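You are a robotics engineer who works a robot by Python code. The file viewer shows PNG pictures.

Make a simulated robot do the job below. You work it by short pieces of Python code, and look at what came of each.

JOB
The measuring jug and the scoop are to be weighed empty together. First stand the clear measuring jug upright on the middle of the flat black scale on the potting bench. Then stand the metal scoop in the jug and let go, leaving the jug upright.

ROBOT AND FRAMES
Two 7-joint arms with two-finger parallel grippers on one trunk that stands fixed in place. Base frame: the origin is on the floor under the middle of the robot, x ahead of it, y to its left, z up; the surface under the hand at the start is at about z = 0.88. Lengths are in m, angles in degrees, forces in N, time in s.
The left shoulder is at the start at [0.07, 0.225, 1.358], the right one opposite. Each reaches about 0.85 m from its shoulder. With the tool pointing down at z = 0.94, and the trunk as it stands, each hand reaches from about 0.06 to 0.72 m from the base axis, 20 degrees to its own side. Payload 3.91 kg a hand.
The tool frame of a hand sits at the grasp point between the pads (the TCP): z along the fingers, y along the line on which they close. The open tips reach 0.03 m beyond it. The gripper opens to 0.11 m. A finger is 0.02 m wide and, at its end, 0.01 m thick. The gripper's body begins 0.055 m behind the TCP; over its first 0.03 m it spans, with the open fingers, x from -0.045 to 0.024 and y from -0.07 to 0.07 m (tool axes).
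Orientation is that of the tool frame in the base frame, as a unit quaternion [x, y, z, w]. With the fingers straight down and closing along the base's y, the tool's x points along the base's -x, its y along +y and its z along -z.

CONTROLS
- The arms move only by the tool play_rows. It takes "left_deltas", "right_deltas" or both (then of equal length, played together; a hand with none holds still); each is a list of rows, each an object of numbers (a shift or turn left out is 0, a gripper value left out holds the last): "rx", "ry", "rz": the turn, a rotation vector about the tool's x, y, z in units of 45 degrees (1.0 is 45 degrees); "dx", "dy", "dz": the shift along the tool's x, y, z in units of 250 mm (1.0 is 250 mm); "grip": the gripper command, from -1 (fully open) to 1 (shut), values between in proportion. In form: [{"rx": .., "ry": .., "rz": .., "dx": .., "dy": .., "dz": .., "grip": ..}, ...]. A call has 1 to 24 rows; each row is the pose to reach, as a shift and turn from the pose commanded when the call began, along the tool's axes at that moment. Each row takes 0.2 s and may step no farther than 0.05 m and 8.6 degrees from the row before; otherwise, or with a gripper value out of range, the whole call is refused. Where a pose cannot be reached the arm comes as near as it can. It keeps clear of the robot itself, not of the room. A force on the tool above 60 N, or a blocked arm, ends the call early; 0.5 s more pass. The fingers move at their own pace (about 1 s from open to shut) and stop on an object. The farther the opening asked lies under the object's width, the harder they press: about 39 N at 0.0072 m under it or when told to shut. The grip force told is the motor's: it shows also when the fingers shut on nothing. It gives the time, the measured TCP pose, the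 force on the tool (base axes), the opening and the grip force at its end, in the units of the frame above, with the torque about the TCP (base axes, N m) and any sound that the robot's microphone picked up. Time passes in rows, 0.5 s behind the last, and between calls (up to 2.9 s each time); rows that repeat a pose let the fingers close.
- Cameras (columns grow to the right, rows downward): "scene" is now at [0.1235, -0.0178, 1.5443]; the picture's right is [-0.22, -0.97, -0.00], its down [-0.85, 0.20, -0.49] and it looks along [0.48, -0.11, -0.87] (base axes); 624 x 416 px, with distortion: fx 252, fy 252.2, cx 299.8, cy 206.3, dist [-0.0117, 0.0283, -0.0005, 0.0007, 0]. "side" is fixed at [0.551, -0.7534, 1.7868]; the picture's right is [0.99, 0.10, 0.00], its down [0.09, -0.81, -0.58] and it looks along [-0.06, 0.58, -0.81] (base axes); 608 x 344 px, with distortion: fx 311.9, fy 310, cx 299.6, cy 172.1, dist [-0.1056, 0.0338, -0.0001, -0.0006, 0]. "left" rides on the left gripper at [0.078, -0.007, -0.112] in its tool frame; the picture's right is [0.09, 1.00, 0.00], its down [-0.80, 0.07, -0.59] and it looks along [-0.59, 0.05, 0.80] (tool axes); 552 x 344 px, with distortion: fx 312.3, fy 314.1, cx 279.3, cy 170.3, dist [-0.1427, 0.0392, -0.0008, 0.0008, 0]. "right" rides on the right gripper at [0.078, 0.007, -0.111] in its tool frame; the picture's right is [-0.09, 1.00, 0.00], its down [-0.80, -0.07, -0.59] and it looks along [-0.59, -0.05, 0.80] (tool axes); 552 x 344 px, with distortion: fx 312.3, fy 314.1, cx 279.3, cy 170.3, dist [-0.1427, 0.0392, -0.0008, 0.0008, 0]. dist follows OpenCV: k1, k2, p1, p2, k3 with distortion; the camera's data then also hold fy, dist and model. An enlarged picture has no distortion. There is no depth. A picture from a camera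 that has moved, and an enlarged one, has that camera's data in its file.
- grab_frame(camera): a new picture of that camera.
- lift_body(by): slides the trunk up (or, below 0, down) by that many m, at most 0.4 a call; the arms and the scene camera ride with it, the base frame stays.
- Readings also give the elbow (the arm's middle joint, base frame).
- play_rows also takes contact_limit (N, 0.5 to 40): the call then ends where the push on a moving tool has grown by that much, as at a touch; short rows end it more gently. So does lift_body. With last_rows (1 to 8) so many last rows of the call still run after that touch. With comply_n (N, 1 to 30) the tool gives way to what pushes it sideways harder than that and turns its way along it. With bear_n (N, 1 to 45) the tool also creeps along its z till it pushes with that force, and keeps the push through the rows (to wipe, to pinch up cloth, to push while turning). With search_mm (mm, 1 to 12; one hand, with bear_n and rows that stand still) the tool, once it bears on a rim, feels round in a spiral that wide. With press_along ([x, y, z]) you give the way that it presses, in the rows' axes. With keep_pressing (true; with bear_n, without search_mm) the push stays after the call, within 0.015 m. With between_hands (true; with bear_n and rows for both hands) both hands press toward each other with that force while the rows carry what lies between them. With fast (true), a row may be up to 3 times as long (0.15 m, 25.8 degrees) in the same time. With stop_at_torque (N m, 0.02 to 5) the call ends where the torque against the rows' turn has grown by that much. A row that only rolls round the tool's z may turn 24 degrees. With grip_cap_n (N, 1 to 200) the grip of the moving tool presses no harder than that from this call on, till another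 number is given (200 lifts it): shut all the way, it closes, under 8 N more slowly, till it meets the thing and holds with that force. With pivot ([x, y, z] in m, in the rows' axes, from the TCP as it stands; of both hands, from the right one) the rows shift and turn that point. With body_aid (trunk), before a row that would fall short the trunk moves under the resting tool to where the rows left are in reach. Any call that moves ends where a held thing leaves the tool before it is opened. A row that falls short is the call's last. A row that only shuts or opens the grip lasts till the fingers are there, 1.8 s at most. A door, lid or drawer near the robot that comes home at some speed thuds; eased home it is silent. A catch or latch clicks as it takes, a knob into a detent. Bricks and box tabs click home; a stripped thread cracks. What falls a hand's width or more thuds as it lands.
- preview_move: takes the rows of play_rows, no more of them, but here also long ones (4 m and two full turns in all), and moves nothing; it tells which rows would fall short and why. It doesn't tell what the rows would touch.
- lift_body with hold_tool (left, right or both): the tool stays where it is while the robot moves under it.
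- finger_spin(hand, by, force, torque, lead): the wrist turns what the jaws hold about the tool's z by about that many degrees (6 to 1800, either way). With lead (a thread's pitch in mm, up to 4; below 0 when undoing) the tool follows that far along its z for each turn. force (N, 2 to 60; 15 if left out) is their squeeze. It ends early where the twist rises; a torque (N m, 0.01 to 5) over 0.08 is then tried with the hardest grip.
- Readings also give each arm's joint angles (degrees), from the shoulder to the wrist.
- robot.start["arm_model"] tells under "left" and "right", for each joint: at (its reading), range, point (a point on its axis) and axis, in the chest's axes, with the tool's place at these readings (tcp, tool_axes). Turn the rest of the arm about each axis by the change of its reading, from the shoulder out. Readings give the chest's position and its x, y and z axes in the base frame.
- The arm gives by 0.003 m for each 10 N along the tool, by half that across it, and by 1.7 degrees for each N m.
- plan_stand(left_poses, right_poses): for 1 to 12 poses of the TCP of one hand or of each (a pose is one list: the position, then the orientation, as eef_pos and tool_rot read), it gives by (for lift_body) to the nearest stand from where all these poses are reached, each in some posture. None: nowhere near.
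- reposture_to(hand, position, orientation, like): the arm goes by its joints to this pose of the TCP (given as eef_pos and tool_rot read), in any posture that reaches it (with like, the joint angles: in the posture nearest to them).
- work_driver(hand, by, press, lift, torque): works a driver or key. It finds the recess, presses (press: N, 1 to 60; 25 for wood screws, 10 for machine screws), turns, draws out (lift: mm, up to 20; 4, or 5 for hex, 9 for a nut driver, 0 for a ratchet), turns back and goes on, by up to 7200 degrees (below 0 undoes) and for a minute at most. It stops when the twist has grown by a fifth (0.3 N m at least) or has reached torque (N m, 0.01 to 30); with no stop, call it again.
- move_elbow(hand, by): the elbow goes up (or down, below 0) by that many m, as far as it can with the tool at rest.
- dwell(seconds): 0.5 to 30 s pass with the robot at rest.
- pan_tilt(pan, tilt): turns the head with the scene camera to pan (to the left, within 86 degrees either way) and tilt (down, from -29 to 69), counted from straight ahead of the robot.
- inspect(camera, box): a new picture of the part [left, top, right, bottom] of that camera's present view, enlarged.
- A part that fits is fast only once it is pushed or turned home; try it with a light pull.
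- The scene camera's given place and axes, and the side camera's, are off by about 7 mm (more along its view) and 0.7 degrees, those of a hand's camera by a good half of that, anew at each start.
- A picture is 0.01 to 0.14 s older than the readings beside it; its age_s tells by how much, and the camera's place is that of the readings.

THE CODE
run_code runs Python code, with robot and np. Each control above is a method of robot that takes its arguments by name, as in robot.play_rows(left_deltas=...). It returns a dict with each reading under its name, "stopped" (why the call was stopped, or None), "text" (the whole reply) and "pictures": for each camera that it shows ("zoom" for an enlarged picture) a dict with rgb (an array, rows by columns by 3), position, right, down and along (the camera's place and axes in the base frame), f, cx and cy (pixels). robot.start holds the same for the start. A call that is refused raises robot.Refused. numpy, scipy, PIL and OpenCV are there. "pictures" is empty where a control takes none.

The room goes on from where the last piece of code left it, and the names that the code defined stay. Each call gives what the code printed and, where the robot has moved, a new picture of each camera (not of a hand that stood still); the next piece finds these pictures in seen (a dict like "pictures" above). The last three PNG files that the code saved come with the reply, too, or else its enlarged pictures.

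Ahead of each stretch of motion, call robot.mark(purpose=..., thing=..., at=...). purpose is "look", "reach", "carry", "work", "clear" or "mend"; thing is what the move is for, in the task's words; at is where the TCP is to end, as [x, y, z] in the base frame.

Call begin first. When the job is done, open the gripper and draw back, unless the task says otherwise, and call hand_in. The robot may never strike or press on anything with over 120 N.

Request:
begin()

```text
The code runs in /workdir/runs/start0.
time_s: 0.0
left_eef_pos: [0.5296, 0.017, 1.2477]
left_tool_rot: [0.0, 1.0, 0.001, 0.0]
left_ft_force: [0.7, -0.1, 0.4]
left_wrist_torque: [-0.01, 0.01, 0.0]
left_width: 0.1101
left_gripper_force: 0.1
left_joint angles: [122.7, 5.8, -111.3, 73.1, -83.7, 35.9, 153.1]
left_elbow: [0.3309, 0.2377, 1.5123]
right_eef_pos: [0.3021, -0.3243, 1.3102]
right_tool_rot: [0.0, 1.0, 0.001, 0.0]
right_ft_force: [-0.5, 0.4, -0.2]
right_wrist_torque: [0.03, -0.01, 0.01]
right_width: 0.1097
right_gripper_force: 0.1
right_joint angles: [21.1, 139.7, 6.7, 133.2, -72.3, 54.2, 135.6]
right_elbow: [0.0051, -0.4169, 1.5775]
trunk travel left (down, up): [-0.853, 0.087]
chest position: [0.0048, -0.002, 1.3579]
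chest axes: [[1.0, 0.0, -0.0033], [0.0, 1.0, 0.0014], [0.0033, -0.0014, 1.0]]
head pan, tilt: [-12.9, 60.4]
at 0 s; pictures: scene, right, left, side
```

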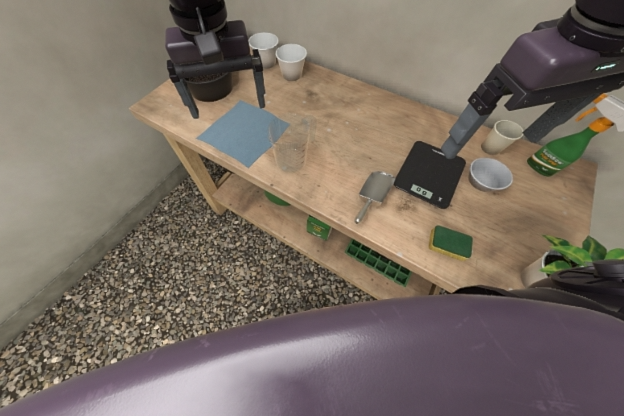

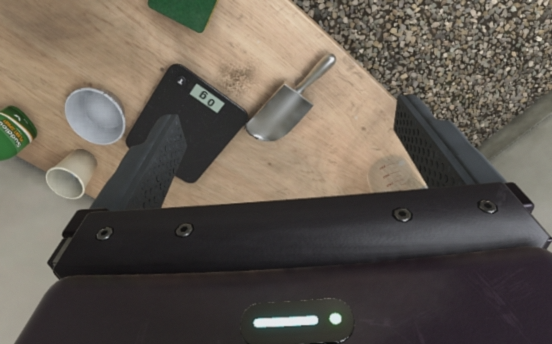

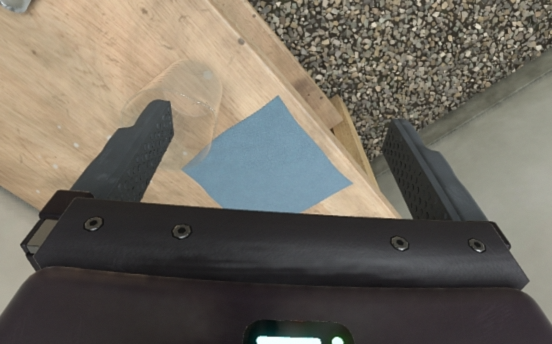

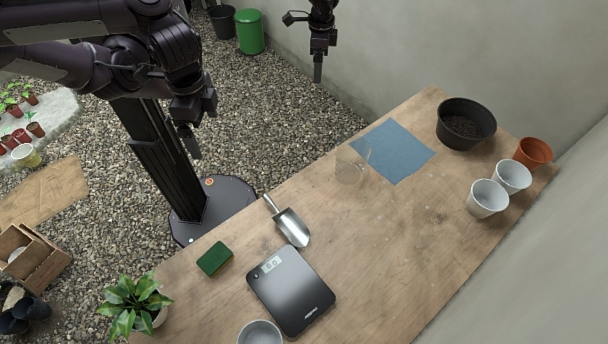

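```python
import numpy as np, cv2
from PIL import Image
st=robot.start
print(st.keys())
for c,p in st['pictures'].items():
    print(c,{k:(v if k!='rgb' else v.shape) for k,v in p.items()})
Z={}
def zoom(cam,box,name):
    r=robot.inspect(camera=cam,box=box)
    p=r['pictures']['zoom']; Z[name]=p
    Image.fromarray(p['rgb']).save(name+'.png')
    print(name,{k:(v if k!='rgb' else v.shape) for k,v in p.items()})
    return p
zoom('scene',[245,100,335,185],'s_jug')
zoom('side',[310,125,400,195],'d_jug')
zoom('left',[100,40,260,190],'l_jug')
print(st['arm_model'])
```

```text
dict_keys(['stopped', 'text', 'time_s', 'left_eef_pos', 'left_tool_rot', 'left_ft_force', 'left_wrist_torque', 'left_width', 'left_gripper_force', 'left_joint angles', 'left_elbow', 'right_eef_pos', 'right_tool_rot', 'right_ft_force', 'right_wrist_torque', 'right_width', 'right_gripper_force', 'right_joint angles', 'right_elbow', 'trunk travel left (down, up)', 'chest position', 'chest axes', 'head pan, tilt', 'pictures', 'arm_model'])
scene {'position': array([ 0.1235, -0.0178,  1.5443]), 'right': array([-2.240e-01, -9.746e-01, -6.000e-04]), 'down': array([-0.8488,  0.1954, -0.4913]), 'along': array([ 0.4789, -0.1095, -0.871 ]), 'f': 252.0, 'cx': 299.8, 'cy': 206.3, 'fy': 252.2, 'dist': array([-0.0117,  0.0283, -0.0005,  0.0007,  0.    ]), 'model': 'radial', 'age_s': 0.037, 'rgb': (416, 624, 3)}
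right {'position': array([ 0.2238, -0.3182,  1.4228]), 'right': array([0.0887, 0.9961, 0.0022]), 'down': array([ 0.8004, -0.0725,  0.5951]), 'along': array([ 0.593 , -0.051 , -0.8036]), 'f': 312.3, 'cx': 279.3, 'cy': 170.3, 'fy': 314.1, 'dist': array([-0.1427,  0.0392, -0.0008,  0.0008,  0.    ]), 'model': 'radial', 'age_s': 0.021, 'rgb': (344, 552, 3)}
left {'position': array([0.4532, 0.0101, 1.3584]), 'right': array([-8.790e-02,  9.961e-01,  2.000e-04]), 'down': array([0.8018, 0.0706, 0.5935]), 'along': array([ 0.5911,  0.0524, -0.8049]), 'f': 312.3, 'cx': 279.3, 'cy': 170.3, 'fy': 314.1, 'dist': array([-0.1427,  0.0392, -0.0008,  0.0008,  0.    ]), 'model': 'radial', 'age_s': 0.028, 'rgb': (344, 552, 3)}
side {'position': array([ 0.551 , -0.7534,  1.7868]), 'right': array([0.9945, 0.105 , 0.    ]), 'down': array([ 0.0856, -0.8105, -0.5795]), 'along': array([-0.0609,  0.5763, -0.815 ]), 'f': 311.9, 'cx': 299.6, 'cy': 172.1, 'fy': 310.0, 'dist': array([-1.056e-01,  3.380e-02, -1.000e-04, -6.000e-04,  0.000e+00]), 'model': 'radial', 'age_s': 0.045, 'rgb': (344, 608, 3)}
s_jug {'position': array([ 0.1235, -0.0178,  1.5443]), 'right': array([-2.240e-01, -9.746e-01, -6.000e-04]), 'down': array([-0.8488,  0.1954, -0.4913]), 'along': array([ 0.4789, -0.1095, -0.871 ]), 'f': 1226.6, 'cx': 359.9, 'cy': 517.2, 'age_s': 0.037, 'rgb': (414, 624, 3)}
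d_jug {'position': array([ 0.551 , -0.7534,  1.7868]), 'right': array([0.9945, 0.105 , 0.    ]), 'down': array([ 0.0856, -0.8105, -0.5795]), 'along': array([-0.0609,  0.5763, -0.815 ]), 'f': 1511.0, 'cx': 32.1, 'cy': 232.5, 'age_s': 0.045, 'rgb': (346, 608, 3)}
l_jug {'position': array([0.4532, 0.0101, 1.3584]), 'right': array([-8.790e-02,  9.961e-01,  2.000e-04]), 'down': array([0.8018, 0.0706, 0.5935]), 'along': array([ 0.5911,  0.0524, -0.8049]), 'f': 677.1, 'cx': 505.9, 'cy': 301.6, 'age_s': 0.028, 'rgb': (347, 552, 3)}
{'left': {'at': [122.66, 5.8, -111.31, 73.05, -83.67, 35.89, 153.09], 'range': [[-66.0, 170.0], [-23.0, 147.0], [-147.0, 147.0], [2.0, 144.0], [-84.0, 84.0], [-115.0, 115.0], [-172.0, 172.0]], 'point': [[0.0656, 0.1569, 0.0002], [0.0656, 0.2269, 0.0001], [0.1408, 0.236, 0.0486], [0.3218, 0.2389, 0.1569], [0.4809, 0.0019, 0.1445], [0.5205, 0.0217, 0.084], [0.5208, 0.0216, 0.029]], 'axis': [[0.0, -1.0, 0.0014], [-0.5424, 0.0012, 0.8401], [-0.8358, -0.1019, -0.5395], [0.4745, 0.3604, -0.8031], [-0.719, -0.3677, -0.5898], [-0.4524, 0.8918, -0.0044], [-0.0059, 0.0019, 1.0]], 'slides': [False, False, False, False, False, False, False], 'tcp': [0.5216, 0.0213, -0.106], 'tool_axes': [[-1.0, 0.0001, -0.0059], [0.0001, 1.0, -0.0019], [0.0059, -0.0019, -1.0]]}, 'right': {'at': [21.09, 139.73, 6.73, 133.21, -72.26, 54.17, 135.61], 'range': [[-66.0, 170.0], [-23.0, 147.0], [-147.0, 147.0], [2.0, 144.0], [-84.0, 84.0], [-115.0, 115.0], [-172.0, 172.0]], 'point': [[0.0656, -0.1531, 0.0006], [0.0656, -0.2231, 0.0007], [0.0406, -0.2812, 0.0648], [0.0005, -0.4149, 0.2229], [0.2493, -0.2785, 0.1898], [0.293, -0.3211, 0.1462], [0.2933, -0.3211, 0.0912]], 'axis': [[0.0, -1.0, 0.0014], [-0.9318, -0.0005, -0.3629], [-0.2769, -0.6454, 0.7119], [-0.3421, 0.7586, 0.5546], [0.413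, -0.4087, 0.8139], [0.6997, 0.7144, 0.0037], [0.0064, -0.001, -1.0]], 'slides': [False, False, False, False, False, False, False], 'tcp': [0.2942, -0.3213, -0.0438], 'tool_axes': [[-1.0, 0.0003, -0.0064], [0.0003, 1.0, -0.001], [0.0064, -0.001, -1.0]]}}
at 0 s; pictures: s_jug.png, d_jug.png, l_jug.png
```

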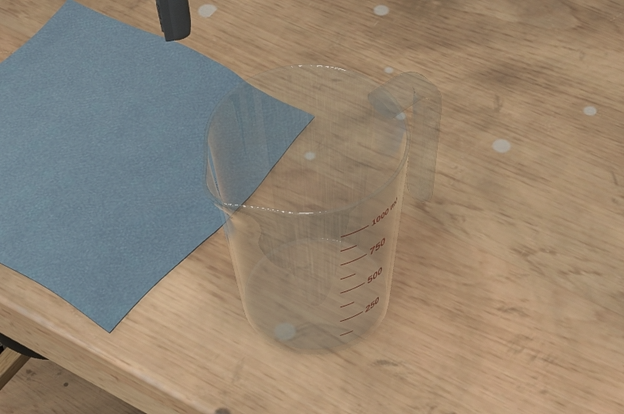

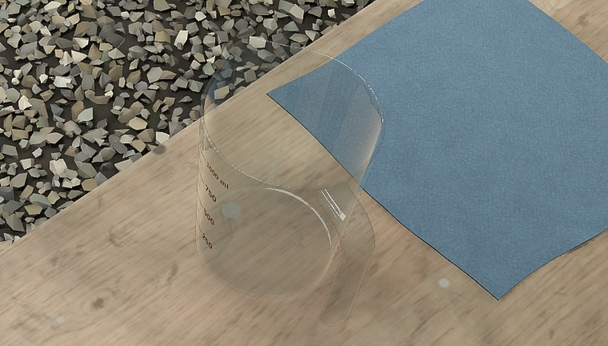

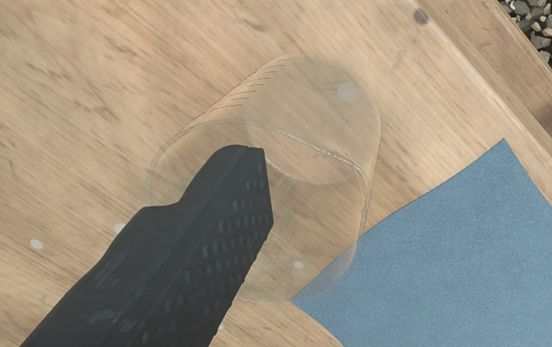

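```python
zoom('scene',[340,130,480,230],'s_sc')
zoom('side',[215,185,365,344],'d_sc')
zoom('right',[110,40,350,195],'r_sc')
```

```text
s_sc {'position': array([ 0.1235, -0.0178,  1.5443]), 'right': array([-2.240e-01, -9.746e-01, -6.000e-04]), 'down': array([-0.8488,  0.1954, -0.4913]), 'along': array([ 0.4789, -0.1095, -0.871 ]), 'f': 1042.9, 'cx': -143.1, 'cy': 315.5, 'age_s': 0.037, 'rgb': (414, 624, 3)}
d_sc {'position': array([ 0.551 , -0.7534,  1.7868]), 'right': array([0.9945, 0.105 , 0.    ]), 'down': array([ 0.0856, -0.8105, -0.5795]), 'along': array([-0.0609,  0.5763, -0.815 ]), 'f': 646.6, 'cx': 324.5, 'cy': -27.0, 'age_s': 0.045, 'rgb': (346, 608, 3)}
r_sc {'position': array([ 0.2238, -0.3182,  1.4228]), 'right': array([0.0887, 0.9961, 0.0022]), 'down': array([ 0.8004, -0.0725,  0.5951]), 'along': array([ 0.593 , -0.051 , -0.8036]), 'f': 659.4, 'cx': 390.3, 'cy': 292.2, 'age_s': 0.021, 'rgb': (347, 552, 3)}
at 0 s; pictures: s_sc.png, d_sc.png, r_sc.png
```

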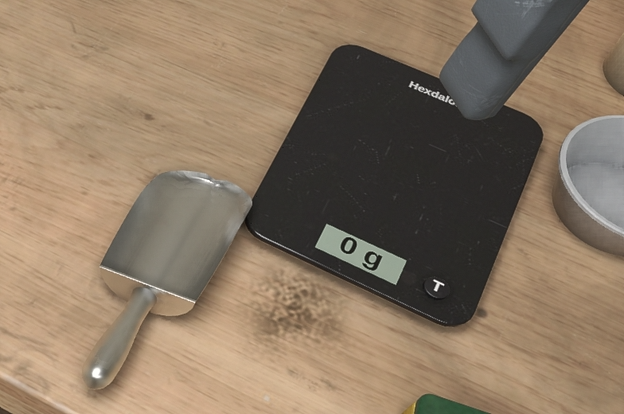

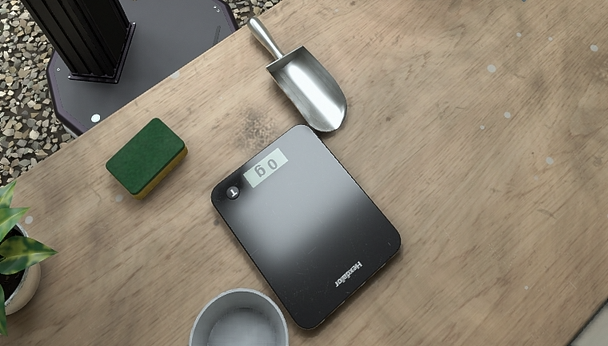

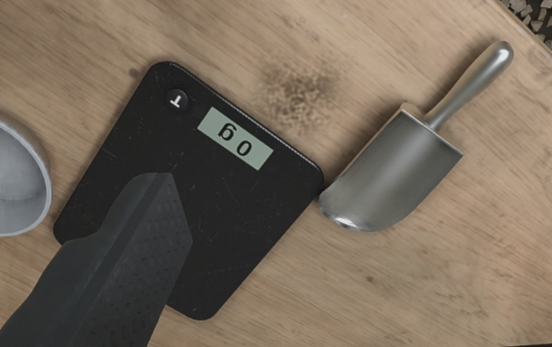

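```python
zoom('scene',[335,162,415,232],'s_scoop')
zoom('side',[245,190,335,255],'d_scoop')
zoom('right',[230,45,350,150],'r_scoop')
```

```text
s_scoop {'position': array([ 0.1235, -0.0178,  1.5443]), 'right': array([-2.240e-01, -9.746e-01, -6.000e-04]), 'down': array([-0.8488,  0.1954, -0.4913]), 'along': array([ 0.4789, -0.1095, -0.871 ]), 'f': 1488.8, 'cx': -132.5, 'cy': 261.5, 'age_s': 0.037, 'rgb': (414, 624, 3)}
d_scoop {'position': array([ 0.551 , -0.7534,  1.7868]), 'right': array([0.9945, 0.105 , 0.    ]), 'down': array([ 0.0856, -0.8105, -0.5795]), 'along': array([-0.0609,  0.5763, -0.815 ]), 'f': 1627.3, 'cx': 354.5, 'cy': -94.3, 'age_s': 0.045, 'rgb': (346, 608, 3)}
r_scoop {'position': array([ 0.2238, -0.3182,  1.4228]), 'right': array([0.0887, 0.9961, 0.0022]), 'down': array([ 0.8004, -0.0725,  0.5951]), 'along': array([ 0.593 , -0.051 , -0.8036]), 'f': 1001.3, 'cx': 240.4, 'cy': 411.1, 'age_s': 0.021, 'rgb': (347, 552, 3)}
at 0 s; pictures: s_scoop.png, d_scoop.png, r_scoop.png
```

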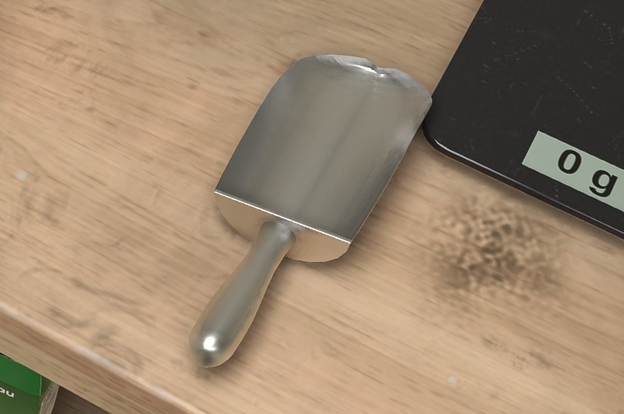

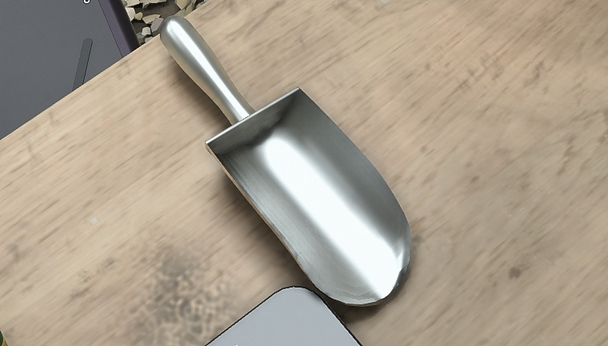

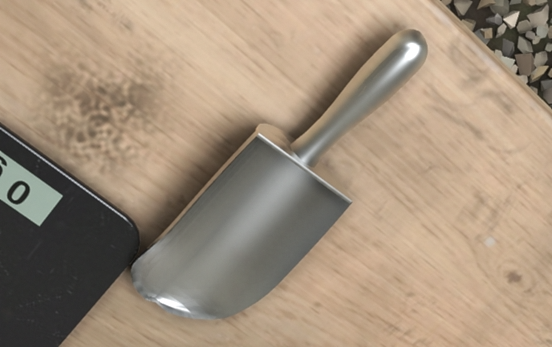

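```python
def ray(p,u,v):
    if 'dist' in p:
        K=np.array([[p['f'],0,p['cx']],[0,p.get('fy',p['f']),p['cy']],[0,0,1]])
        x,y=cv2.undistortPoints(np.array([[[u,v]]],float),K,np.array(p['dist']))[0,0]
    else:
        x=(u-p['cx'])/p['f']; y=(v-p['cy'])/p['f']
    d=p['along']+x*p['right']+y*p['down']
    return np.array(p['position']),d/np.linalg.norm(d)
def proj(p,X):
    X=np.atleast_2d(X)-p['position']
    x=X@p['right']/(X@p['along']); y=X@p['down']/(X@p['along'])
    if 'dist' in p:
        k1,k2,p1,p2,k3=p['dist']; r2=x*x+y*y
        s=1+k1*r2+k2*r2*r2+k3*r2**3
        x,y=x*s+2*p1*x*y+p2*(r2+2*x*x), y*s+p1*(r2+2*y*y)+2*p2*x*y
    return np.c_[p['f']*x+p['cx'],p.get('fy',p['f'])*y+p['cy']]
def onz(p,u,v,z):
    o,d=ray(p,u,v); return o+d*(z-o[2])/d[2]
def tri(obs,D=None):
    D=D or Z
    A=np.zeros((3,3));b=np.zeros(3);R=[]
    for n,u,v in obs:
        o,d=ray(D[n],u,v);M=np.eye(3)-np.outer(d,d);A+=M;b+=M@o;R.append((o,M))
    X=np.linalg.solve(A,b)
    return X,[round(1000*np.linalg.norm(M@(X-o)),1) for o,M in R]
np.set_printoptions(precision=4,suppress=True)
F={
'backL':[('s_scoop',216,191),('d_scoop',299,88),('r_scoop',352,202)],
'backR':[('s_scoop',351,242),('d_scoop',206,143),('r_scoop',257,134)],
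'hend':[('s_scoop',211,347),('d_scoop',174,30),('r_scoop',409,47)],
'T':[('s_sc',437,286),('d_sc',233,191),('r_sc',177,100)],
'disp1':[('s_sc',327,224),('d_sc',288,160),('r_sc',260,171)],
'disp2':[('s_sc',407,260),('d_sc',252,188),('r_sc',197,129)],
'disp3':[('s_sc',397,285),('d_sc',242,175),('r_sc',212,107)],
'disp4':[('s_sc',315,247),('d_sc',278,148),('r_sc',274,150)],
'cloth1':[('s_jug',314,117),('d_jug',498,300),('l_jug',290,300)],
'cloth2':[('s_jug',110,332),('d_jug',266,94),('l_jug',504,138)],
'spotjug':[('s_jug',286,331),('d_jug',231,210),('l_jug',347,93)],
'spot2':[('s_jug',310,156),('d_jug',444,283),('l_jug',298,265)],
'spot3':[('s_jug',502,146),('l_jug',37,244)],
}
for k,o in F.items(): print(k,*tri(o))
```

```text
backL [ 0.4665 -0.2758  0.9142] [np.float64(3.4), np.float64(0.3), np.float64(3.6)]
backR [ 0.4182 -0.3245  0.9264] [np.float64(3.3), np.float64(0.3), np.float64(3.1)]
hend [ 0.3845 -0.2448  0.916 ] [np.float64(3.5), np.float64(0.8), np.float64(3.7)]
T [ 0.4006 -0.5032  0.9099] [np.float64(2.6), np.float64(0.5), np.float64(3.0)]
disp1 [ 0.4685 -0.4519  0.9071] [np.float64(2.8), np.float64(0.7), np.float64(2.7)]
disp2 [ 0.4261 -0.4951  0.9074] [np.float64(3.0), np.float64(1.1), np.float64(2.3)]
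disp3 [ 0.4092 -0.4787  0.9062] [np.float64(2.8), np.float64(1.0), np.float64(2.3)]
disp4 [ 0.4519 -0.436   0.9054] [np.float64(3.3), np.float64(0.5), np.float64(3.3)]
cloth1 [ 0.8158 -0.1437  0.8934] [np.float64(5.4), np.float64(1.3), np.float64(5.3)]
cloth2 [0.6502 0.0277 0.8965] [np.float64(4.2), np.float64(1.5), np.float64(3.5)]
spotjug [ 0.6272 -0.085   0.8942] [np.float64(3.2), np.float64(1.4), np.float64(2.4)]
spot2 [ 0.7786 -0.1331  0.8931] [np.float64(4.9), np.float64(1.3), np.float64(4.9)]
spot3 [ 0.6802 -0.2427  0.9996] [np.float64(17.3), np.float64(17.3)]
at 0 s; pictures: none, as the robot has not moved
```

```python
P0=st['pictures']
def tiles(cam,region,nx,ny):
    x0,y0,x1,y1=region;out=[]
    w=(x1-x0)/nx;h=(y1-y0)/ny
    for i in range(nx):
        for j in range(ny):
            b=[int(x0+i*w),int(y0+j*h),int(x0+(i+1)*w),int(y0+(j+1)*h)]
            out.append(robot.inspect(camera=cam,box=b)['pictures']['zoom'])
    return out
T={}
T['scene']=tiles('scene',[180,60,540,300],3,3)
T['side']=tiles('side',[160,90,560,344],3,3)
T['left']=tiles('left',[0,0,400,230],2,2)
T['right']=tiles('right',[0,0,440,220],2,2)
X0,X1,Y0,Y1=0.2,1.05,-0.75,0.15;RES=0.001
def ortho(ts,z,ext=None,res=RES):
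    x0,x1,y0,y1=ext or (X0,X1,Y0,Y1)
    xs=np.arange(x1,x0,-res);ys=np.arange(y1,y0,-res)
    G=np.stack(np.meshgrid(xs,ys,indexing='ij'),-1)
    Pw=np.c_[G.reshape(-1,2),np.full(G.shape[0]*G.shape[1],z)]
    img=np.zeros(G.shape[:2]+(3,),np.uint8)
    for p in ts:
        uv=proj(p,Pw).reshape(G.shape).astype(np.float32)
        h,w=p['rgb'].shape[:2]
        m=(uv[...,0]>=1)&(uv[...,0]<w-2)&(uv[...,1]>=1)&(uv[...,1]<h-2)
        r=cv2.remap(p['rgb'],uv[...,0],uv[...,1],cv2.INTER_LINEAR)
        img[m]=r[m]
    return img
O={c:ortho(T[c],0.885) for c in T}
Image.fromarray(np.vstack([np.hstack([O['scene'],O['side']]),np.hstack([O['left'],O['right']])])).save('o.png')
```

```text
at 0 s; pictures: o.png
```

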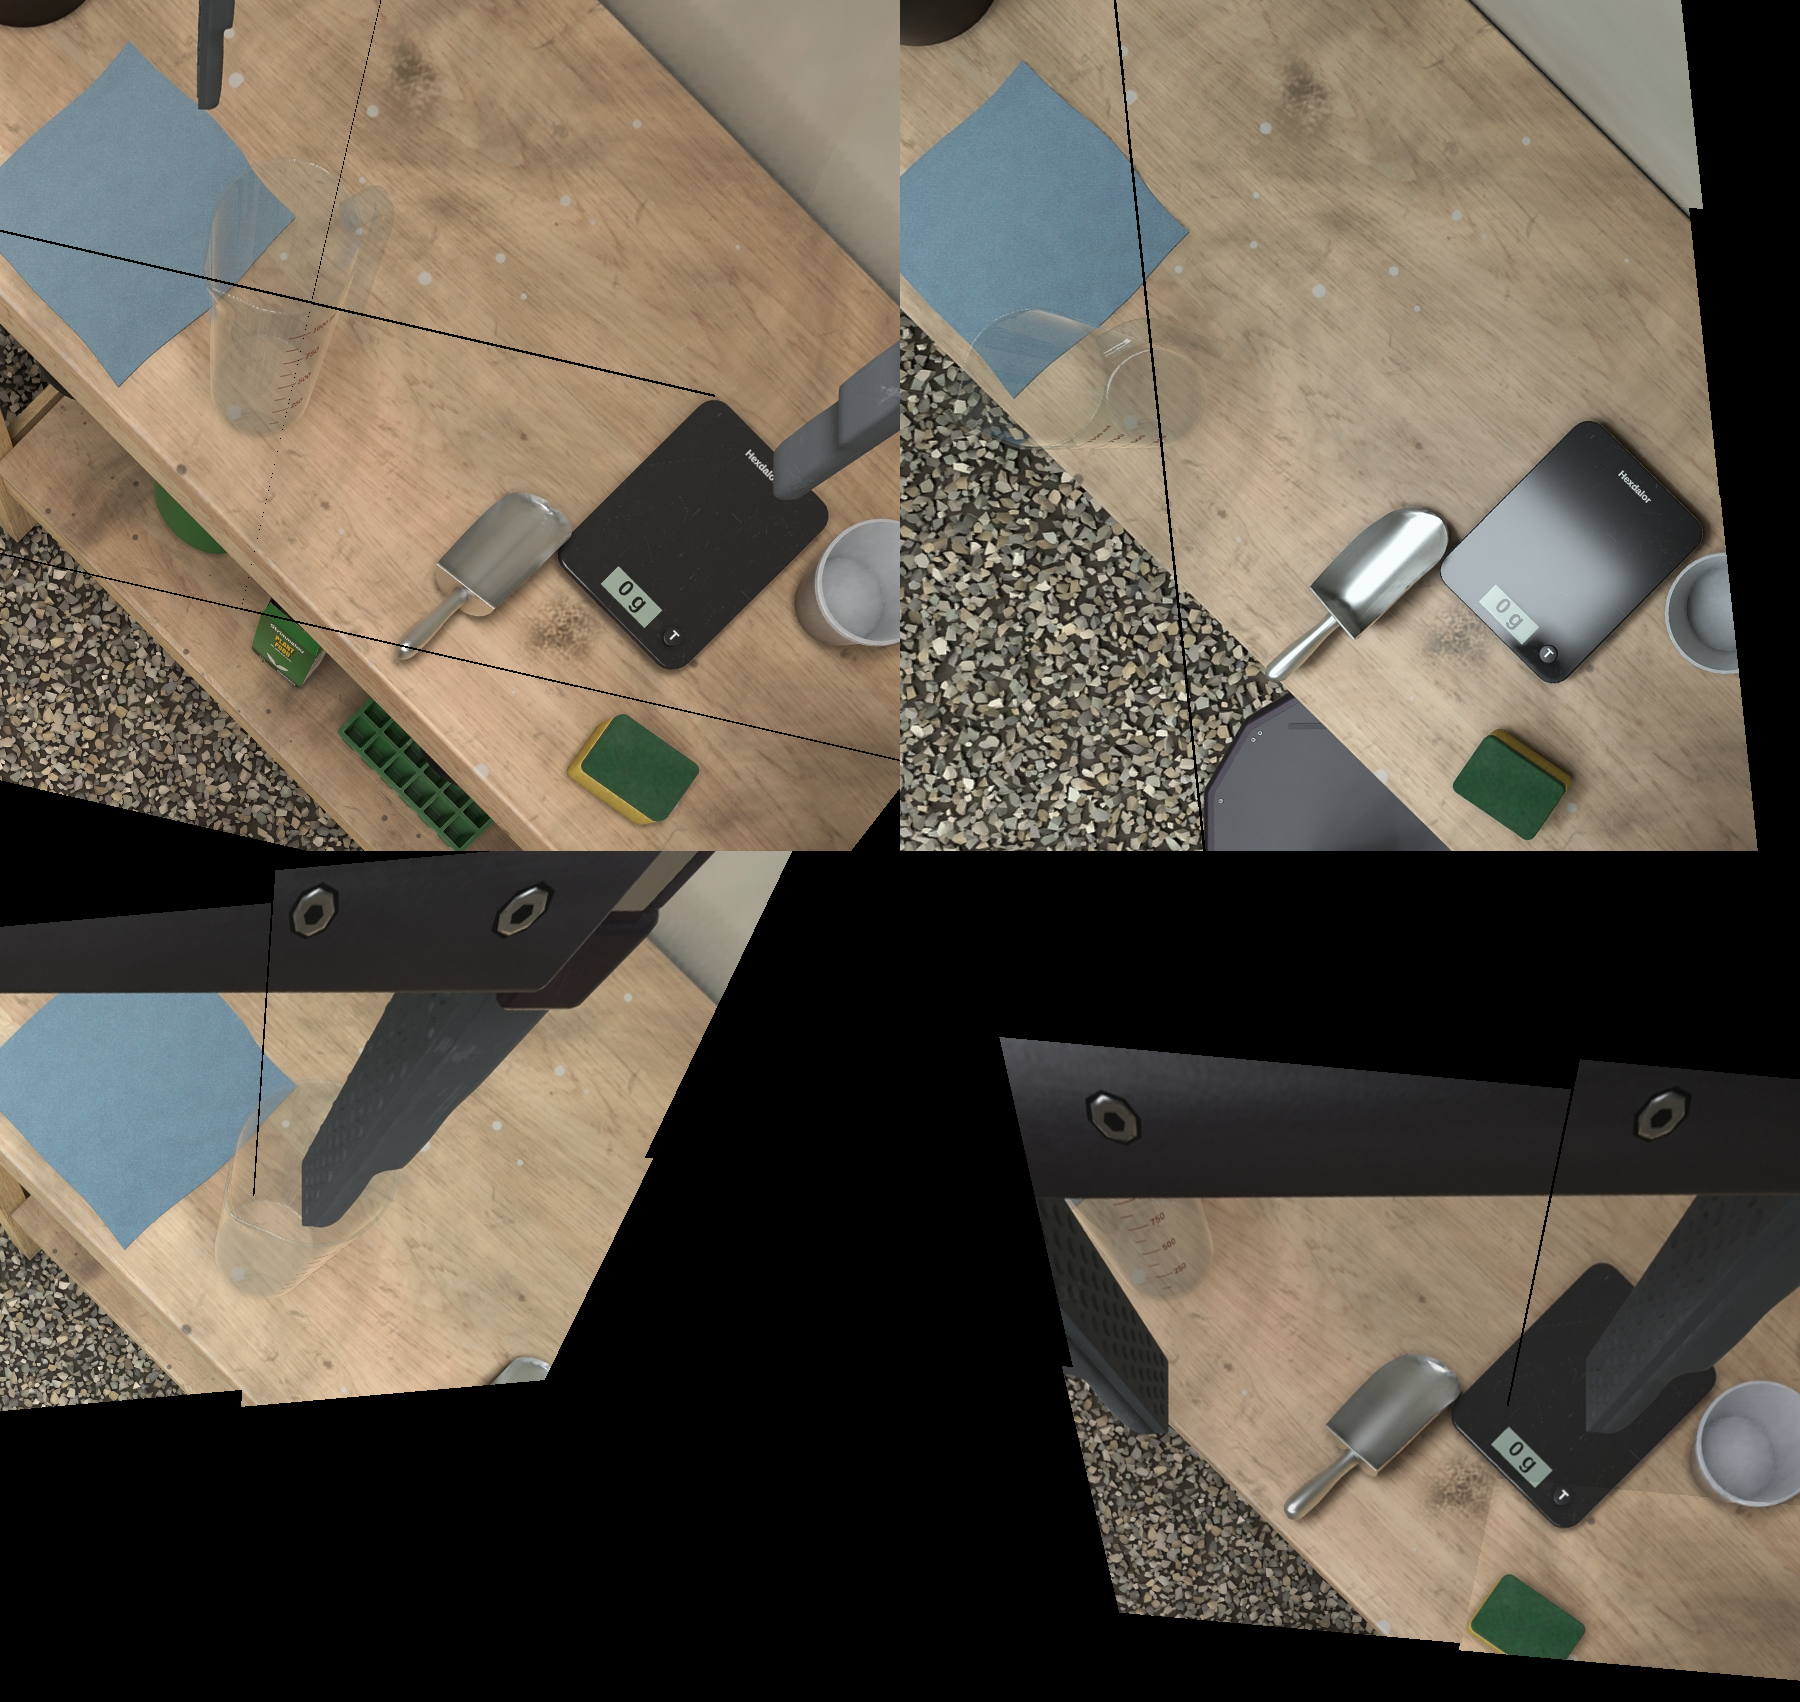

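```python
from scipy.spatial.transform import Rotation as Rot, Slerp
from scipy.optimize import least_squares
def hp(im):
    g=cv2.cvtColor(im,cv2.COLOR_RGB2GRAY).astype(np.float32)
    return cv2.GaussianBlur(g,(0,0),1.0)-cv2.GaussianBlur(g,(0,0),7)
def woodmask(im):
    h=cv2.cvtColor(cv2.GaussianBlur(im,(0,0),1),cv2.COLOR_RGB2HSV)
    return (h[...,2]>95)&(h[...,0]<24)
def match(A,B,ext,z,res=RES,hw=22,sr=32,step=30,mask=True,thr=0.62):
    a,b=hp(A),hp(B);out=[]
    ma=woodmask(A) if mask else A.sum(-1)>0; mb=woodmask(B) if mask else B.sum(-1)>0
    for i in range(hw+sr,a.shape[0]-hw-sr,step):
        for j in range(hw+sr,a.shape[1]-hw-sr,step):
            if ma[i-hw-4:i+hw+5,j-hw-4:j+hw+5].mean()<0.995: continue
            r=cv2.matchTemplate(b[i-hw-sr:i+hw+sr+1,j-hw-sr:j+hw+sr+1],a[i-hw:i+hw+1,j-hw:j+hw+1],cv2.TM_CCOEFF_NORMED)
            _,mx,_,(u,v)=cv2.minMaxLoc(r)
            if mx<thr or u in(0,2*sr) or v in (0,2*sr): continue
            du=0.5*(r[v,u-1]-r[v,u+1])/(r[v,u-1]-2*mx+r[v,u+1]);dv=0.5*(r[v-1,u]-r[v+1,u])/(r[v-1,u]-2*mx+r[v+1,u])
            i2=i+v-sr+dv;j2=j+u-sr+du
            if mb[int(i2)-hw:int(i2)+hw,int(j2)-hw:int(j2)+hw].mean()<0.995: continue
            out.append(([ext[1]-i*res,ext[3]-j*res,z],[ext[1]-i2*res,ext[3]-j2*res,z],mx))
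    return out
ext=(X0,X1,Y0,Y1)
for c in T: T[c]=[P0[c]]+T[c] if len(T[c]) in (4,9) else T[c]
O={c:ortho(T[c],0.885) for c in T}
import itertools
M=[]
for a,b in itertools.combinations(['scene','side','left','right'],2):
    m=match(O[a],O[b],ext,0.885)
    m=[x for x in m if (x[0][0]-0.58)-(x[0][1]+0.03)>0.0]
    print(a,b,len(m), np.median([np.subtract(x[1],x[0]) for x in m],0) if m else None)
    for x in m: M.append((a,b,np.array(x[0]),np.array(x[1]),'t'))
# floor
T2={'scene':tiles('scene',[60,180,360,340],3,2),'side':tiles('side',[190,40,370,200],2,2),'left':tiles('left',[260,0,500,130],2,1),'right':tiles('right',[300,0,552,140],2,1)}
extf=(0.0,1.0,-0.3,1.0)
OF={c:ortho([P0[c]]+T2[c],0.0,extf,0.002) for c in T2}
def onfloor(c,X):
    im=OF[c];i=int((extf[1]-X[0])/0.002);j=int((extf[3]-X[1])/0.002)
    g=hp(im[i-22:i+22,j-22:j+22]);return min(g[:15,:15].std(),g[-15:,:15].std(),g[:15,-15:].std(),g[-15:,-15:].std())>12
for a,b in itertools.combinations(['scene','side','left','right'],2):
    m=match(OF[a],OF[b],extf,0.0,res=0.002,mask=False,thr=0.7,step=40)
    m=[x for x in m if onfloor(a,x[0]) and onfloor(b,x[1])]
    print('floor',a,b,len(m), np.median([np.subtract(x[1],x[0]) for x in m],0) if m else None)
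    for x in m: M.append((a,b,np.array(x[0]),np.array(x[1]),'f'))
cams=['scene','side','left','right']
def resid(q,full=False):
    r=[]
    C={c:(P0[c]['position']+q[6*i:6*i+3],Rot.from_rotvec(q[6*i+3:6*i+6]).as_matrix()) for i,c in enumerate(cams)}
    for a,b,A,B,k in M:
        z=q[24] if k=='t' else q[25]
        pts=[]
        for c,X in((a,A),(b,B)):
            d=C[c][1]@(X-P0[c]['position']);o=C[c][0]
            pts.append(o+d*(z-o[2])/d[2])
        r+=list((pts[0]-pts[1])[:2]/(0.0007 if k=='t' else 0.002))
    if full: return np.array(r)
    for i,c in enumerate(cams):
        s=1 if i<2 else 0.55
        r+=list(q[6*i:6*i+3]/(0.005*s));r+=list(q[6*i+3:6*i+6]/(np.radians(0.45)*s))
    r.append(q[25]/0.005)
    return np.array(r)
q0=np.zeros(26);q0[24]=0.885
sol=least_squares(resid,q0,loss='soft_l1',x_scale=0.005)
q=sol.x
for i,c in enumerate(cams): print(c,q[6*i:6*i+3]*1000,np.degrees(q[6*i+3:6*i+6]))
print(q[24:],np.median(abs(resid(q,True))))
```

```text
scene side 239 [-0.0117  0.0062  0.    ]
scene left 88 [-0.0118  0.0011  0.    ]
scene right 95 [-0.0102  0.0001  0.    ]
side left 71 [-0.0015 -0.0039  0.    ]
side right 94 [-0.0022 -0.0038  0.    ]
left right 37 [-0.0018 -0.0003  0.    ]
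floor scene side 20 [-0.0246  0.0206  0.    ]
floor scene left 40 [-0.0259 -0.0101  0.    ]
floor scene right 63 [-0.0177 -0.0107  0.    ]
floor side left 6 [ 0.0004 -0.0332  0.    ]
floor side right 10 [ 0.0064 -0.0357  0.    ]
floor left right 36 [ 0.0065 -0.0013  0.    ]
scene [ 5.1363 -5.9706 -5.291 ] [0.2916 0.6544 0.0817]
side [-3.3249  7.6139 -3.8269] [-0.4486 -0.0838 -0.3095]
left [-3.6267  1.1912  0.1956] [ 0.2632 -0.4417  0.0235]
right [ 2.7513 -1.3306  0.8622] [ 0.4244  0.1806 -0.0866]
[0.8826 0.0044] 0.21110847236991653
at 0 s; pictures: 048_zoom.png, 049_zoom.png, 050_zoom.png
```

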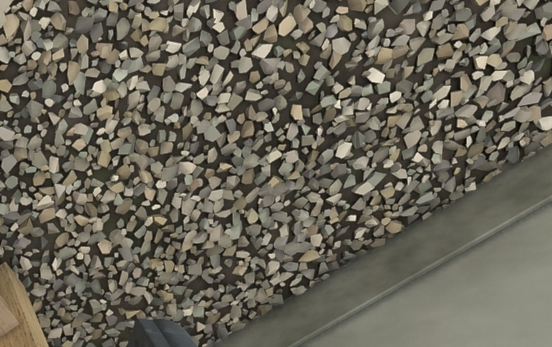

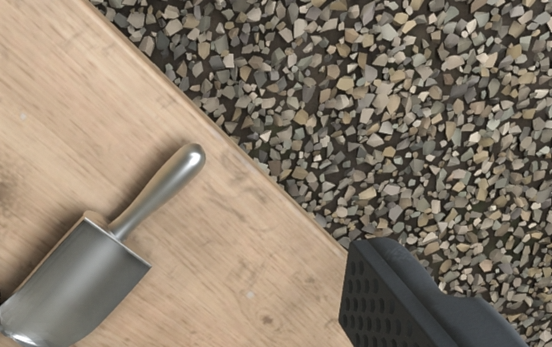

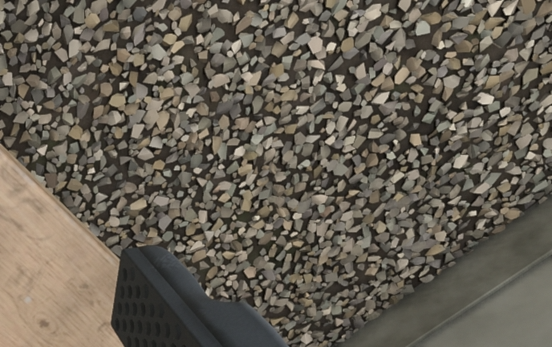

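```python
def camR(p): return np.c_[p['right'],p['down'],p['along']]
COR={}
def setcor(q):
    for i,c in enumerate(cams):
        R=camR(P0[c]);COR[c]=(R.T@q[6*i:6*i+3],R.T@Rot.from_rotvec(q[6*i+3:6*i+6]).as_matrix()@R)
setcor(q)
def fix(p,c):
    p=dict(p);R=camR(p);p['position']=p['position']+R@COR[c][0];R2=R@COR[c][1]
    p['right'],p['down'],p['along']=R2.T;return p
cn={'s':'scene','d':'side','l':'left','r':'right'}
ZC={k:fix(v,cn[k[0]]) for k,v in Z.items()}
for k,o in F.items(): print(k,*tri(o,ZC))
ZT=q[24]
def enh(p,s=2,g=2.2):
    im=p['rgb'].astype(np.float32);b=cv2.GaussianBlur(im,(0,0),20)
    return cv2.resize(np.clip(b+(im-b)*g,0,255).astype(np.uint8),None,fx=s,fy=s,interpolation=cv2.INTER_CUBIC)
for n in ['s_jug','d_jug','l_jug']: Image.fromarray(enh(Z[n])).save(n+'2.png')
```

```text
backL [ 0.4666 -0.2752  0.9085] [np.float64(1.0), np.float64(0.5), np.float64(0.8)]
backR [ 0.4182 -0.3238  0.9211] [np.float64(0.4), np.float64(0.2), np.float64(0.3)]
hend [ 0.3848 -0.2441  0.9107] [np.float64(0.5), np.float64(0.6), np.float64(0.3)]
T [ 0.4    -0.5021  0.9043] [np.float64(0.3), np.float64(0.5), np.float64(0.2)]
disp1 [ 0.468  -0.451   0.9011] [np.float64(1.2), np.float64(0.5), np.float64(1.6)]
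disp2 [ 0.4255 -0.494   0.9016] [np.float64(0.2), np.float64(0.9), np.float64(0.9)]
disp3 [ 0.4086 -0.4777  0.9006] [np.float64(0.4), np.float64(0.8), np.float64(1.1)]
disp4 [ 0.4515 -0.4351  0.8995] [np.float64(0.6), np.float64(0.3), np.float64(0.8)]
cloth1 [ 0.8186 -0.1439  0.8824] [np.float64(0.4), np.float64(0.4), np.float64(0.7)]
cloth2 [0.6533 0.0294 0.8831] [np.float64(0.5), np.float64(0.3), np.float64(0.6)]
spotjug [ 0.6289 -0.0849  0.8826] [np.float64(0.6), np.float64(0.2), np.float64(0.6)]
spot2 [ 0.7813 -0.1333  0.882 ] [np.float64(0.4), np.float64(0.1), np.float64(0.4)]
spot3 [ 0.684  -0.2467  0.9874] [np.float64(21.0), np.float64(21.0)]
at 0 s; pictures: s_jug2.png, d_jug2.png, l_jug2.png
```

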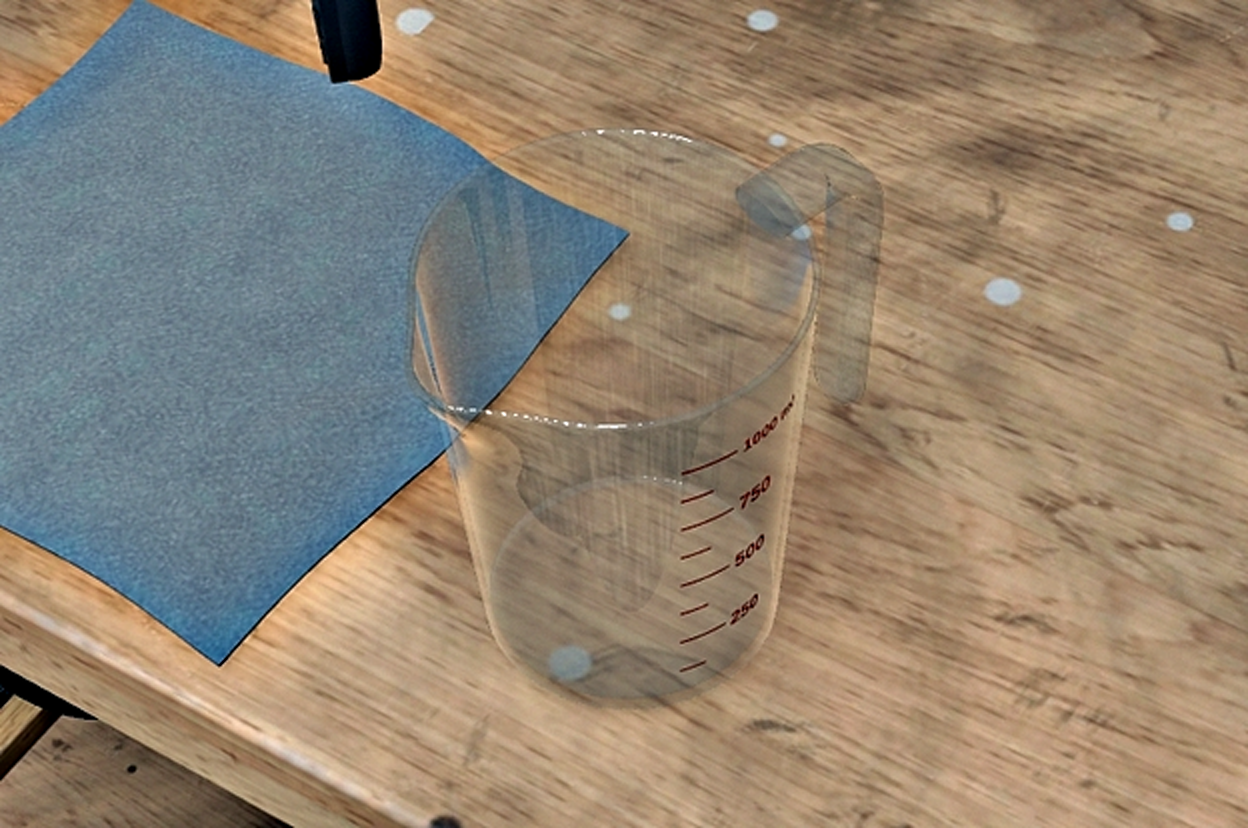

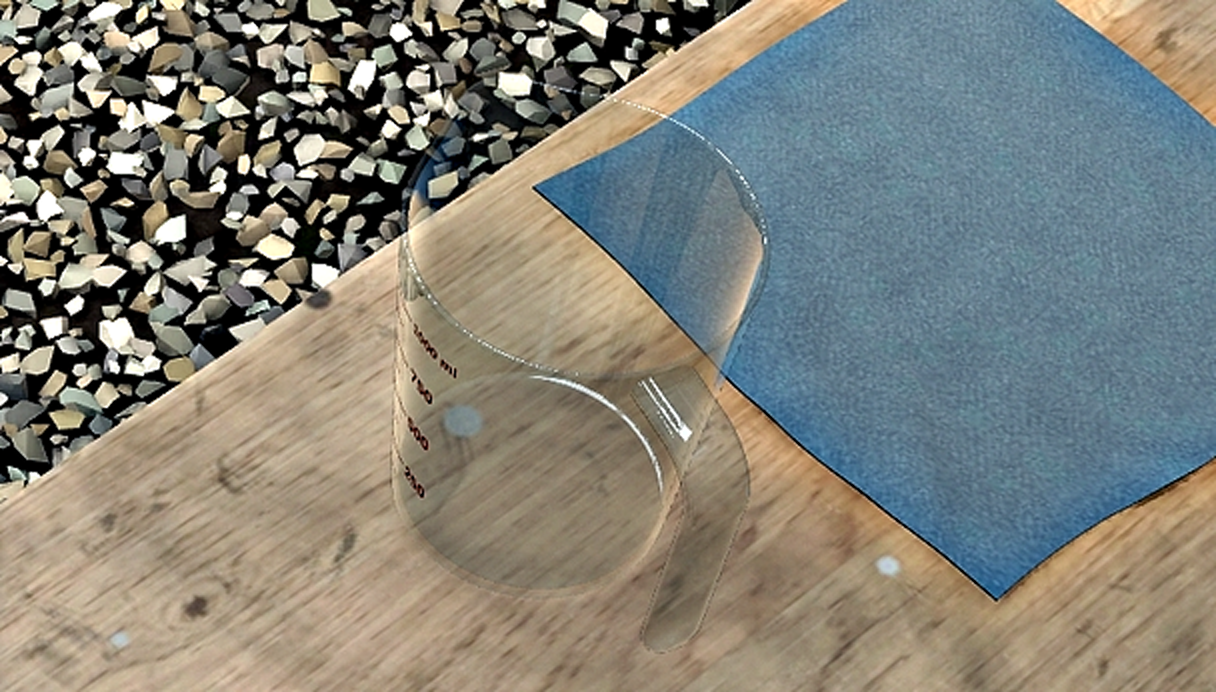

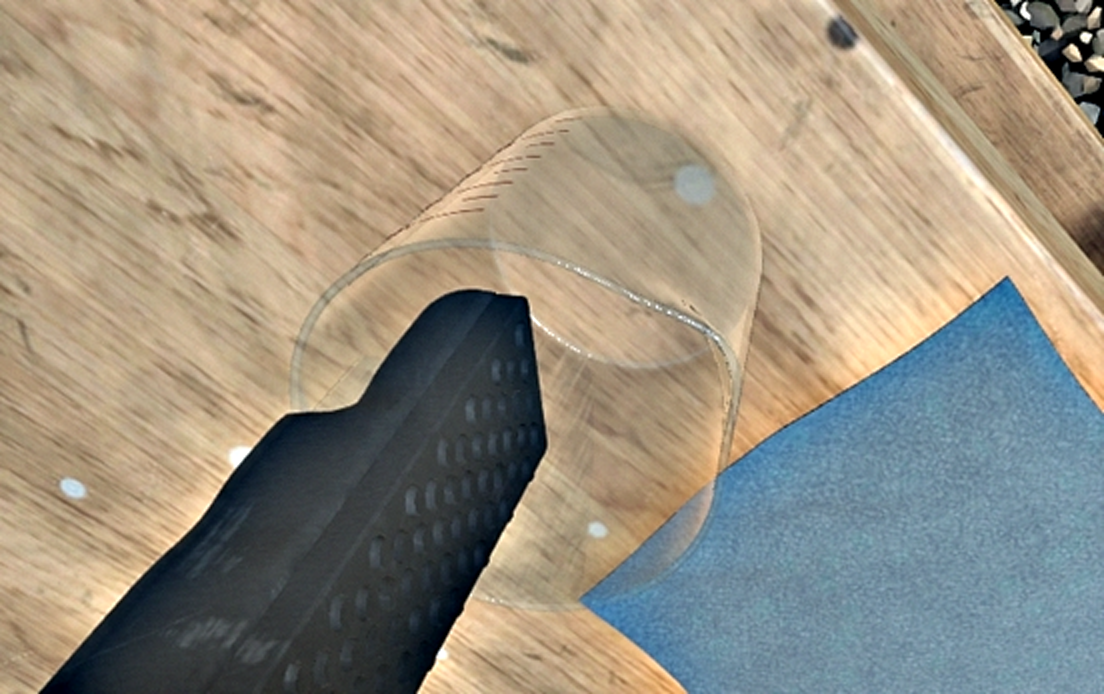

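```python
rim={'s_jug':[(620,131),(690,140),(560,139),(450,192),(420,240),(815,270),(808,320),(760,376),(690,415),(620,427),(790,205)],
'd_jug':[(620,100),(700,137),(750,195),(766,245),(750,305),(410,258),(450,320),(520,361),(580,377),(410,200)],
'l_jug':[(296,380),(310,320),(360,268),(460,243),(715,500),(680,565),(540,607)]}
def rr(x):
    return [np.linalg.norm(onz(ZC[n],u/2-.25,v/2-.25,x[2])[:2]-x[:2])-x[3] for n in rim for u,v in rim[n]]
s=least_squares(rr,[0.65,-0.11,1.03,0.055]);print('rim',s.x,np.round(s.fun*1000,1));RIM=s.x
base={'s_jug':[(520,672),(570,698),(630,708),(700,695),(750,665)],'d_jug':[(420,548),(470,585),(540,598),(610,580),(650,545)],'l_jug':[(600,106),(680,124),(740,180),(761,240)]}
def rb(x):
    return [np.linalg.norm(onz(ZC[n],u/2-.25,v/2-.25,ZT+0.002)[:2]-x[:2])-x[2] for n in base for u,v in base[n]]
s=least_squares(rb,[0.65,-0.11,0.05]);print('base',s.x,np.round(s.fun*1000,1))
h=lambda L:[(n,u/2-.25,v/2-.25) for n,u,v in L]
for k,o in {'hbottom':[('s_jug',838,392),('d_jug',668,642)],'hroot':[('s_jug',765,208),('d_jug',668,378)],'hknee':[('s_jug',845,170),('d_jug',715,470)],'spout':[('s_jug',418,392),('l_jug',722,340)]}.items():
    X,e=tri(h(o),ZC);d=X[:2]-RIM[:2];print(k,X,e,np.linalg.norm(d),np.degrees(np.arctan2(d[1],d[0])))
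TC={c:[fix(p,c) for p in T[c]] for c in T}
e2=(0.33,0.68,-0.7,-0.2)
ims=[ortho(TC[c],0.9008,e2,0.0005) for c in ['scene','side']]
Image.fromarray(np.vstack(ims)).save('o.png')
```

```text
rim [ 0.6533 -0.1104  1.0259  0.0583] [ 0.2  0.4 -0.6  0.5 -0.3 -0.3  0.3 -0.7  0.2  0.1 -0.3  1.   0.1 -0.7
 -0.1 -0.3 -0.1  0.3 -0.1  0.8 -1.2 -0.3  0.3  0.5  0.1 -0.5  0.6 -0.1]
base [ 0.6525 -0.1107  0.0501] [ 0.1 -0.9 -0.9 -0.4  0.7 -0.1  0.7  0.1 -0.4 -0.2 -0.5  0.9  0.9  0. ]
hbottom [ 0.6973 -0.1926  0.9131] [np.float64(0.1), np.float64(0.1)] 0.0932025245540053 -61.84408036535494
hroot [ 0.6802 -0.161   1.0166] [np.float64(1.1), np.float64(1.1)] 0.05723082259844116 -62.04867672542773
hknee [ 0.6957 -0.1903  1.0107] [np.float64(0.4), np.float64(0.4)] 0.0904180644810554 -62.020577042411006
spout [ 0.6111 -0.0481  1.0366] [np.float64(0.4), np.float64(0.4)] 0.07529353608918521 124.1111306125275
at 0 s; pictures: o.png
```

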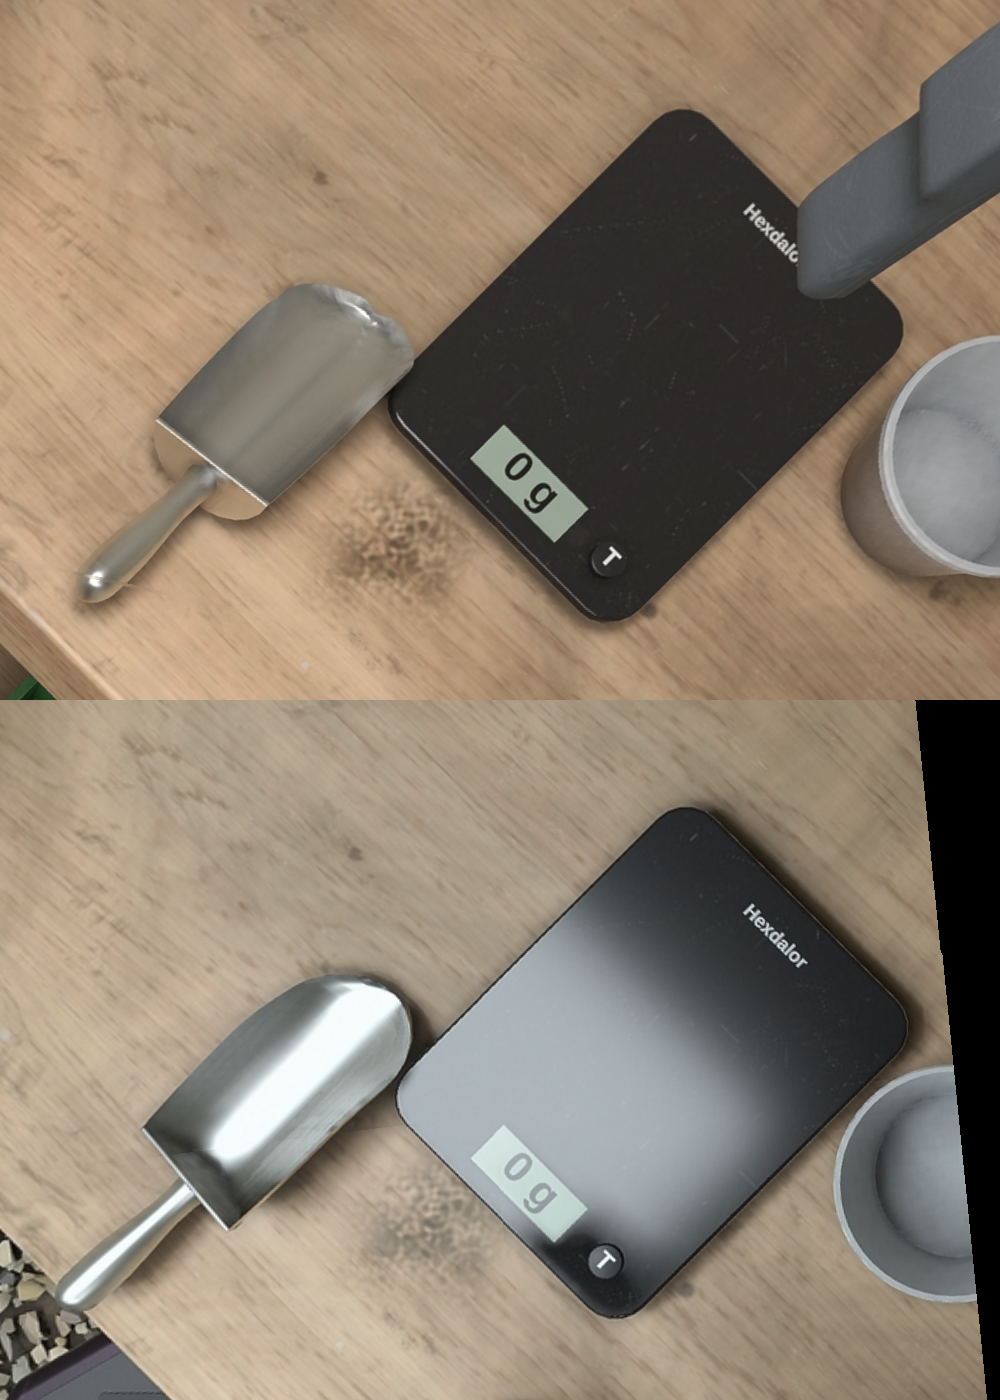

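```python
for n in ['s_scoop','d_scoop','r_scoop']: Image.fromarray(enh(Z[n],2,1.2)).save(n+'2.png')
```

```text
at 0 s; pictures: s_scoop2.png, d_scoop2.png, r_scoop2.png
```

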